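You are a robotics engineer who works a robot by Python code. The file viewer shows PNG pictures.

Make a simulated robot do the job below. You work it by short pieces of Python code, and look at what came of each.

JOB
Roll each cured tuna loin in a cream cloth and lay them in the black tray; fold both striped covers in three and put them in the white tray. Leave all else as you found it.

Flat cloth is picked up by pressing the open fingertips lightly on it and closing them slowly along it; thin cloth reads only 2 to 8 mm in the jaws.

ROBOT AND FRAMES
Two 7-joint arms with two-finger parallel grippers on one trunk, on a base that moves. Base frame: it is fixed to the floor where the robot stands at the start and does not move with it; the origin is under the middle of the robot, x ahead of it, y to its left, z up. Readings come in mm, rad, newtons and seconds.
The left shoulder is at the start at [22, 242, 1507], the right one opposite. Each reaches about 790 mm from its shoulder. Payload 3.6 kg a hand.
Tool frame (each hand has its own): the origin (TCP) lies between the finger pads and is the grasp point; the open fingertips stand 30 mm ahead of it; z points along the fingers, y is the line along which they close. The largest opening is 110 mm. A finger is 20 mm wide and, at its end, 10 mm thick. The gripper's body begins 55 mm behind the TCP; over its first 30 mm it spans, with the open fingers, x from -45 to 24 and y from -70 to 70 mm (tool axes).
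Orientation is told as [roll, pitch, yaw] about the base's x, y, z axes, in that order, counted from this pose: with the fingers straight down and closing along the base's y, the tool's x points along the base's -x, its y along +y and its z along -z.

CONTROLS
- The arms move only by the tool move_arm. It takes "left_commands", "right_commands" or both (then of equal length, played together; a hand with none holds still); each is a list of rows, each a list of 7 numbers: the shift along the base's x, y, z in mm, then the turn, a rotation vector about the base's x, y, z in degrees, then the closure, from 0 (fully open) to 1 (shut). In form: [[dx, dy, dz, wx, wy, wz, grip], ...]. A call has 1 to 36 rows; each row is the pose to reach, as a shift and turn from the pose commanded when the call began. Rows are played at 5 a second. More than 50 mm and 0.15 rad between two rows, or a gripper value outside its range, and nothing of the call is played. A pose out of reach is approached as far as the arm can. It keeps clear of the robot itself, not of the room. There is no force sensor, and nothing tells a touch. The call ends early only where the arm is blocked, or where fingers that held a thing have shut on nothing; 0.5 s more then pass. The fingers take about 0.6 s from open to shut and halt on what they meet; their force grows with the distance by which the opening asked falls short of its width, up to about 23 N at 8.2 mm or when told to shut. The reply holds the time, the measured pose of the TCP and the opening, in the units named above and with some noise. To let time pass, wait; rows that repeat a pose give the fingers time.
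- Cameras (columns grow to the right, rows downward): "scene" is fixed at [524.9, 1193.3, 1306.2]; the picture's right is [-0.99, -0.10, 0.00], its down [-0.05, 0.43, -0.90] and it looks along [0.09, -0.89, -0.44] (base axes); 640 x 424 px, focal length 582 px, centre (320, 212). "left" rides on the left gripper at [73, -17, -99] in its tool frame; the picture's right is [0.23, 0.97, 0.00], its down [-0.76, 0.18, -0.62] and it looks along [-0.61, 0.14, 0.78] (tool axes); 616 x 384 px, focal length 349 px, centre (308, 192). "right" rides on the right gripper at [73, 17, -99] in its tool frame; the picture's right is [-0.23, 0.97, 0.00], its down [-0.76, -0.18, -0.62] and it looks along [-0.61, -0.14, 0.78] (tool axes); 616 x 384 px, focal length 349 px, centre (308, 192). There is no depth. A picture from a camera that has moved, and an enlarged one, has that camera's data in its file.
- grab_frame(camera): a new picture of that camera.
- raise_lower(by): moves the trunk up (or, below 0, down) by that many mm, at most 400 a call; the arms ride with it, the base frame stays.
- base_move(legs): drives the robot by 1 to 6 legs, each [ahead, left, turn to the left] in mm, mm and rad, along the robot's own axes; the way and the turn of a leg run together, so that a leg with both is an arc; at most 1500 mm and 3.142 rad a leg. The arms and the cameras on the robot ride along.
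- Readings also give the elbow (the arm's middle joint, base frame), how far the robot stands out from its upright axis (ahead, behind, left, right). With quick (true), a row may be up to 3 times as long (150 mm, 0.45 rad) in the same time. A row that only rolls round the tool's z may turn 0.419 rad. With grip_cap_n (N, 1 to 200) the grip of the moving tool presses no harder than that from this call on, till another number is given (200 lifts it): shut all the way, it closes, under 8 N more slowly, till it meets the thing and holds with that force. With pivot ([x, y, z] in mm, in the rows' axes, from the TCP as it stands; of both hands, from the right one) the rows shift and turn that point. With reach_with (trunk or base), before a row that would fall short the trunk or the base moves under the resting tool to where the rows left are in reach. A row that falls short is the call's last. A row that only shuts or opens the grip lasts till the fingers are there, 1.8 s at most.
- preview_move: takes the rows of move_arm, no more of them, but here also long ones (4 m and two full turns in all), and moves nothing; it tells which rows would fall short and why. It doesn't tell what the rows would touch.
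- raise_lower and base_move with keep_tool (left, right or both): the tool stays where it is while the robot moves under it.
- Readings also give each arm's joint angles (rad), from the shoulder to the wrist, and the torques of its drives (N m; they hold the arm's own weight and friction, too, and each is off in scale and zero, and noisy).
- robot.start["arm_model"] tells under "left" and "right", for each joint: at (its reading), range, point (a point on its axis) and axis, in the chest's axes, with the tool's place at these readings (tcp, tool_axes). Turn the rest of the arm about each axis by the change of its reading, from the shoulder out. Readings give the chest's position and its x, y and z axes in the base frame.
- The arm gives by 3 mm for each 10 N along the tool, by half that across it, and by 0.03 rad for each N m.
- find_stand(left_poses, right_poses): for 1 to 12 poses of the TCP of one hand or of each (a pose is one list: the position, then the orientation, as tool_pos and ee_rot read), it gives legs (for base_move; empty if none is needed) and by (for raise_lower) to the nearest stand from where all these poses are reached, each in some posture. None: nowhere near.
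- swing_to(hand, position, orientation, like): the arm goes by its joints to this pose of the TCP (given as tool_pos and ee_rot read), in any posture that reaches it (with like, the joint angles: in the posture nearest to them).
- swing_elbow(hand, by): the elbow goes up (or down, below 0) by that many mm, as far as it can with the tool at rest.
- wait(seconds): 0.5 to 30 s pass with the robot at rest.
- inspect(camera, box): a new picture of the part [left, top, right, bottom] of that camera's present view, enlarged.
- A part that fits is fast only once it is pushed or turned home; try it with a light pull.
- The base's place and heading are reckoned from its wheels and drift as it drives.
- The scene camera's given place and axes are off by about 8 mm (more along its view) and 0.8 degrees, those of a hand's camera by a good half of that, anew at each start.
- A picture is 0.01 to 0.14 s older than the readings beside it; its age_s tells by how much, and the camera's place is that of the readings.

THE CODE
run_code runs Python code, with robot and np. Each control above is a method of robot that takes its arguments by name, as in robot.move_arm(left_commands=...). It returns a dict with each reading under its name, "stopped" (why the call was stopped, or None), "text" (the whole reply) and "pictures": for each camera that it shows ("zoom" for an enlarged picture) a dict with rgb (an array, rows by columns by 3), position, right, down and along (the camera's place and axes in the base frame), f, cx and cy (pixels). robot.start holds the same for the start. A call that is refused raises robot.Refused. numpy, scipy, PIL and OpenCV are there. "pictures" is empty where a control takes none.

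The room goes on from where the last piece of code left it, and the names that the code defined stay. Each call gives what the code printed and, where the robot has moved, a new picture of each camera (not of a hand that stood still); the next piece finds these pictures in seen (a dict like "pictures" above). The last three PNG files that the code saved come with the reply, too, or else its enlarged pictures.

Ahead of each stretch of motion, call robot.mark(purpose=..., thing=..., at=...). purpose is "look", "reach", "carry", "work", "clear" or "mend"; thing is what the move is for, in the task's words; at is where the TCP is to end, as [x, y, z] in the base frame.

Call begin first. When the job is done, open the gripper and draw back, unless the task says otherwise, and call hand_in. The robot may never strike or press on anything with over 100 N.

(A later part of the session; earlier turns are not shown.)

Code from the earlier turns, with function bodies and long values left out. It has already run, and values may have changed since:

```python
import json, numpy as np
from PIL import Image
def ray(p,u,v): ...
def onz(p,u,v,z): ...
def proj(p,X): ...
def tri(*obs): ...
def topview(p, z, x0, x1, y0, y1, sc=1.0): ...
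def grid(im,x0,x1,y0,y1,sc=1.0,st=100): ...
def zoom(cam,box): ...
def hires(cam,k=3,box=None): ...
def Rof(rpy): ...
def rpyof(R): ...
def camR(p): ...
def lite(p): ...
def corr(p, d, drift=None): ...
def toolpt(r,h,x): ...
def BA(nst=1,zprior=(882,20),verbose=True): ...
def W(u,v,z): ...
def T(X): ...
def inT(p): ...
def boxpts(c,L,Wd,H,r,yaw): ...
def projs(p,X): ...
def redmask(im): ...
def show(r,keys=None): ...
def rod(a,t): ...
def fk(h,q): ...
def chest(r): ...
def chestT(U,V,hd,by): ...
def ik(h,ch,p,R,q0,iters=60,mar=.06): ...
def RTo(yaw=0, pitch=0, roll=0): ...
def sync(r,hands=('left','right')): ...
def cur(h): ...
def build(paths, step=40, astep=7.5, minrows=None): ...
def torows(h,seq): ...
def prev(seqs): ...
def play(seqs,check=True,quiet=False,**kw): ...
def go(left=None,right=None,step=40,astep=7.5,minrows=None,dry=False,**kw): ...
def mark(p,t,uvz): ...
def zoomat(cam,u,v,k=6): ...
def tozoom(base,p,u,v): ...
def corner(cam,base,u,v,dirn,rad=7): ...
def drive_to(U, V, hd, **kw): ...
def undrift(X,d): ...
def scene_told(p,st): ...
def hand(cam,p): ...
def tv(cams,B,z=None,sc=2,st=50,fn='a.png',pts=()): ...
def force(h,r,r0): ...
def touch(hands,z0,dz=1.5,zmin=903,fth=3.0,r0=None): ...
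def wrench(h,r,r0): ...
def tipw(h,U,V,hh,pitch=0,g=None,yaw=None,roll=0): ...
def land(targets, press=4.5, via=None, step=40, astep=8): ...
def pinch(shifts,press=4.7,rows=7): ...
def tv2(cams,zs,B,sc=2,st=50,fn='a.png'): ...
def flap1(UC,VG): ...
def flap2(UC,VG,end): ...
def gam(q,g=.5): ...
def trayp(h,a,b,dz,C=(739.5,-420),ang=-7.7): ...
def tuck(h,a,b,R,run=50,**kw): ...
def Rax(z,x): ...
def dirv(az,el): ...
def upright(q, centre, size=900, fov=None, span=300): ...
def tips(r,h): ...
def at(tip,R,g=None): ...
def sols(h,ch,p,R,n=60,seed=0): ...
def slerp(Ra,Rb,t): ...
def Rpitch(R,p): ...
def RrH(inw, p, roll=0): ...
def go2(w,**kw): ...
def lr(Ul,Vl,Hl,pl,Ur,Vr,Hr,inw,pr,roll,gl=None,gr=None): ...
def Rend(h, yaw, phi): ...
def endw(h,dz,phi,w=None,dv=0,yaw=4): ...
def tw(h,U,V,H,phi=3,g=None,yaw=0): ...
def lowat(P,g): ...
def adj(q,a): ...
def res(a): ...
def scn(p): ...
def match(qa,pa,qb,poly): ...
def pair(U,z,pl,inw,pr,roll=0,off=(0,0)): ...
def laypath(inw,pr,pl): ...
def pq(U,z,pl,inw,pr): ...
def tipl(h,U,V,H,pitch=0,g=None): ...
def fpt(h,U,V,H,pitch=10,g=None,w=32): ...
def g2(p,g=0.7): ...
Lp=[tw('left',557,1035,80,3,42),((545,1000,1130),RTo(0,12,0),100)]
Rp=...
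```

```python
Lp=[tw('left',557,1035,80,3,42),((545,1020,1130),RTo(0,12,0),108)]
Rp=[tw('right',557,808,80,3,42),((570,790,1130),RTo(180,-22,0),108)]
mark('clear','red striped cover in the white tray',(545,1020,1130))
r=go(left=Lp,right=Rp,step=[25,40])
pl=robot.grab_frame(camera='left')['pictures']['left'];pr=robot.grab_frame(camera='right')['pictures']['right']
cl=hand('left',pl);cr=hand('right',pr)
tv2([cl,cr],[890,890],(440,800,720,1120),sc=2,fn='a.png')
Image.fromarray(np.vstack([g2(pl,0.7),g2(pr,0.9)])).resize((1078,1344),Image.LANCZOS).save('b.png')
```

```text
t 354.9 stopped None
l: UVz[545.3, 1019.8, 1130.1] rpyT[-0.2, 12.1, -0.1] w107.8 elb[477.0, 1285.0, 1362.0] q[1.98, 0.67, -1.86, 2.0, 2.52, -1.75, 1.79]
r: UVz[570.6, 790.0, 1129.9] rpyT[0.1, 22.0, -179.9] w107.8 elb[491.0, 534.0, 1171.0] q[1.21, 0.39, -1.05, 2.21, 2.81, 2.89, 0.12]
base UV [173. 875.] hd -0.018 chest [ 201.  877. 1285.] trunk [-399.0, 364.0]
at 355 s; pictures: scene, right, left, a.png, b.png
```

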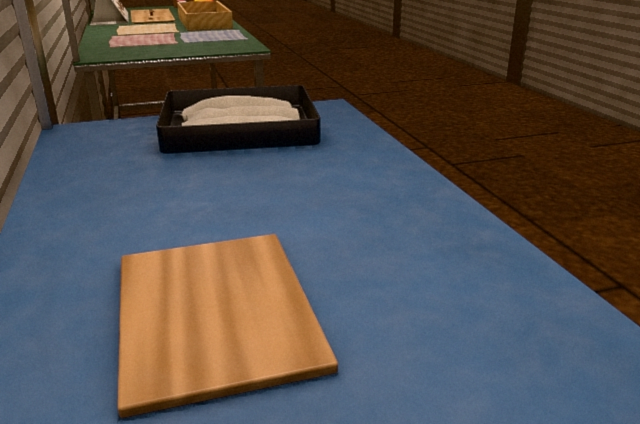

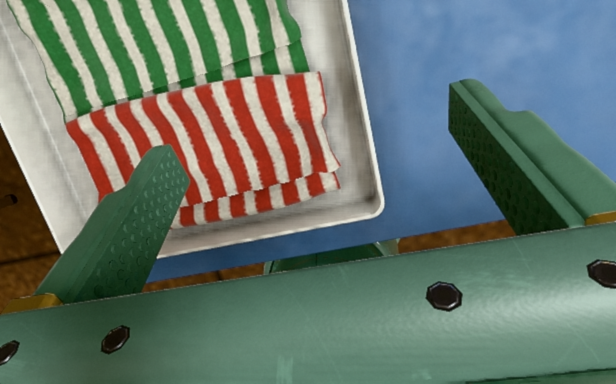

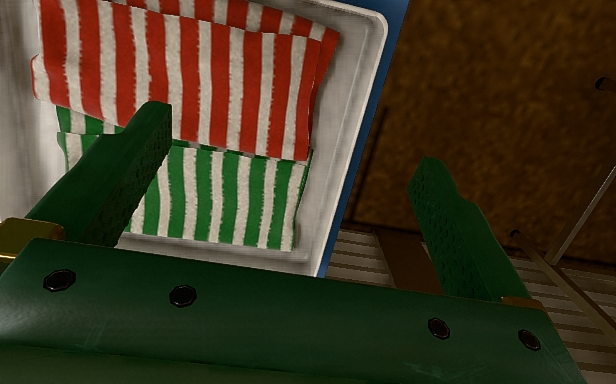

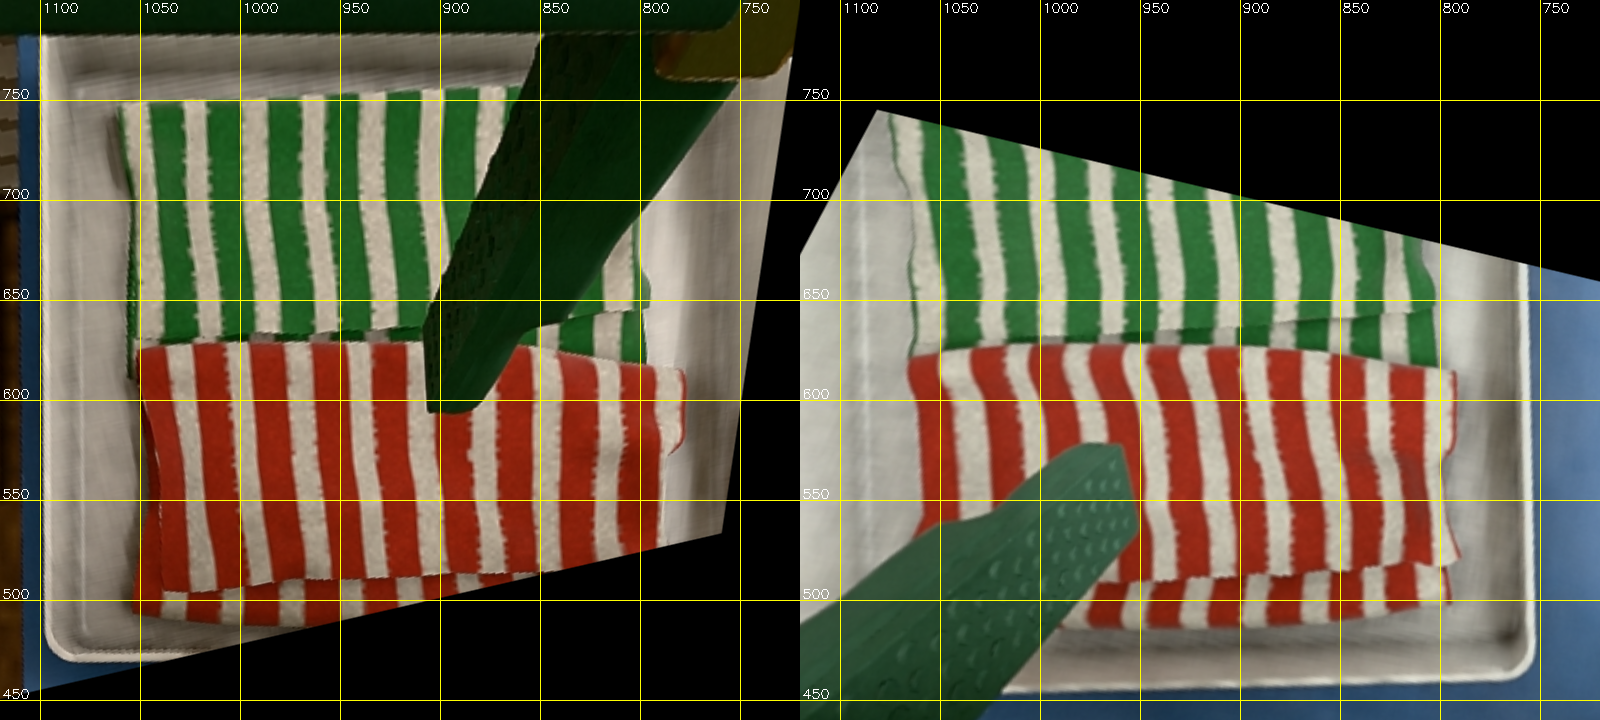

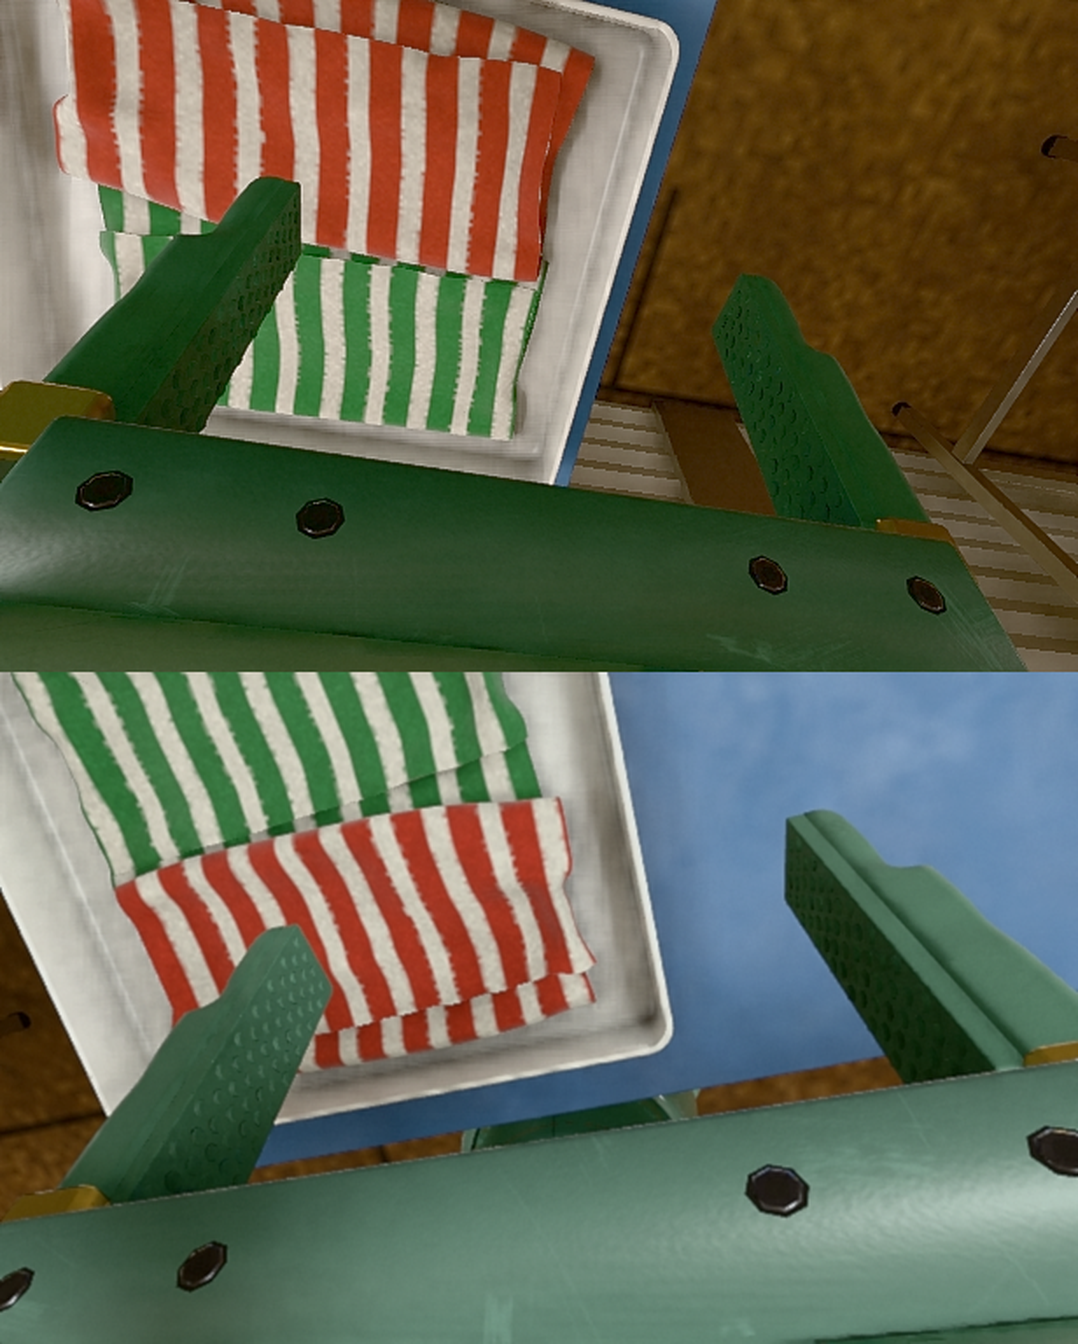

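```python
z=zoom('scene',[145,70,335,170]);Image.fromarray(g2(z,0.8)).resize((1330,700),Image.LANCZOS).save('a.png')
ps=robot.grab_frame(camera='scene')['pictures']['scene']
p0=robot.start['pictures']['scene']
Image.fromarray(np.hstack([p0['rgb'],ps['rgb']])).resize((1920,636),Image.LANCZOS).save('b.png')
```

```text
at 355 s; pictures: a.png, b.png
```

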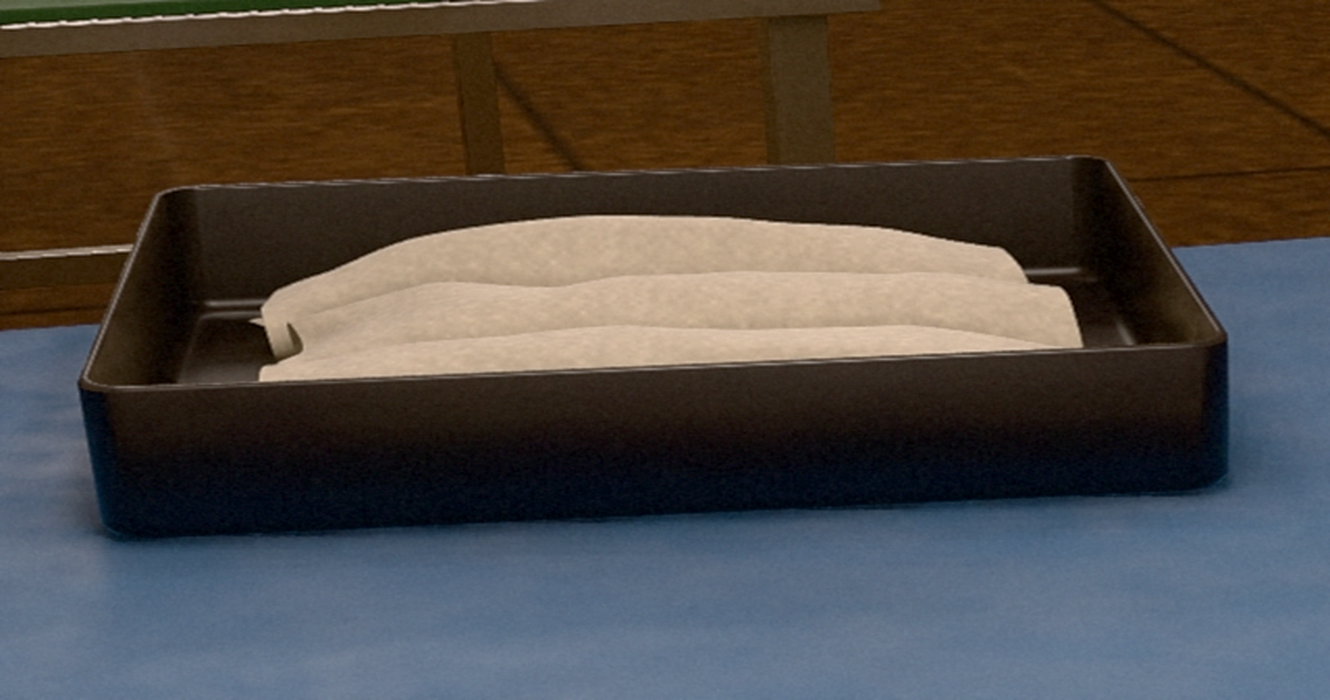

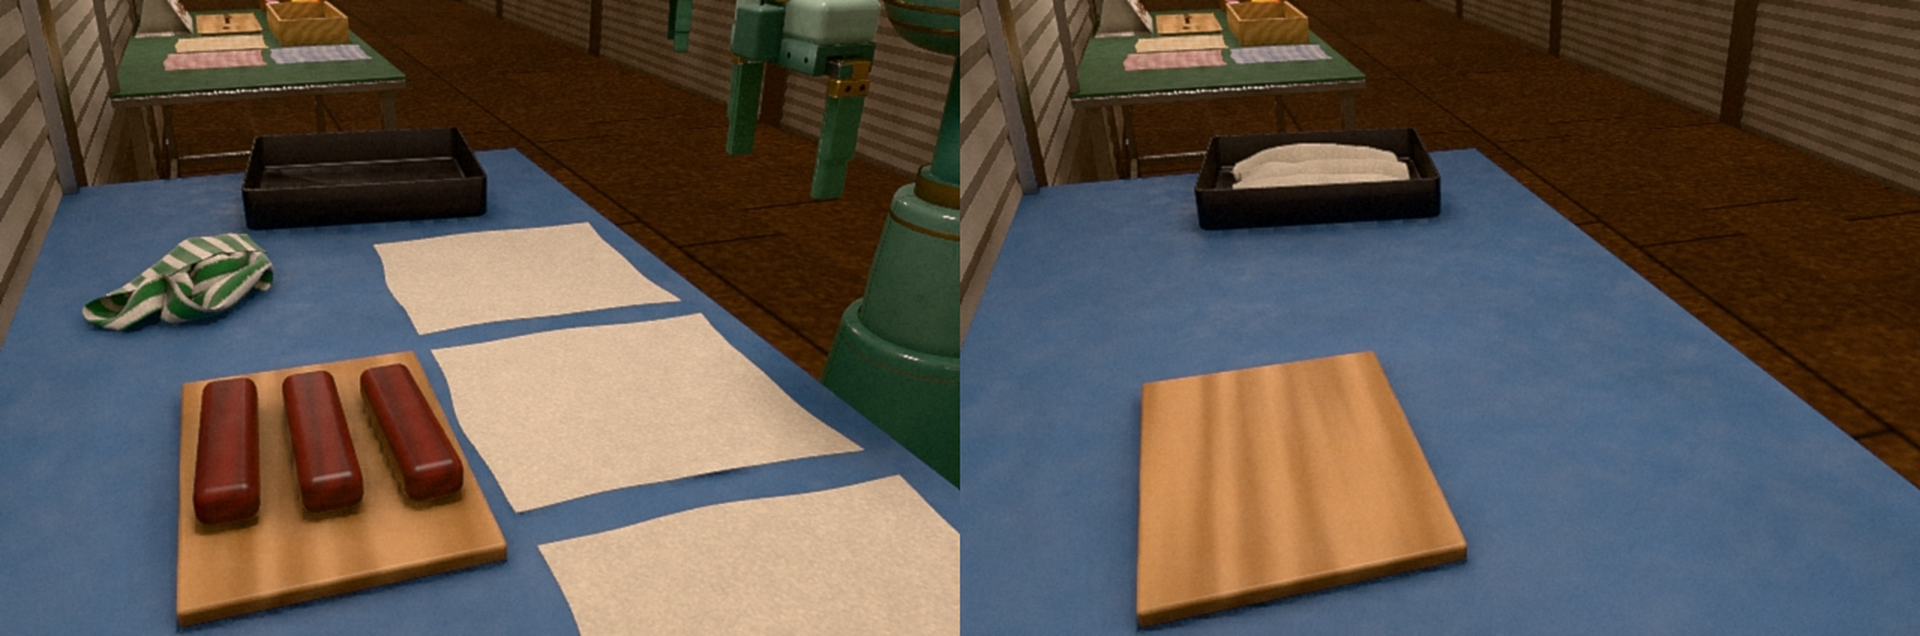

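Request:
hand_in()

```text
Handed in.
```

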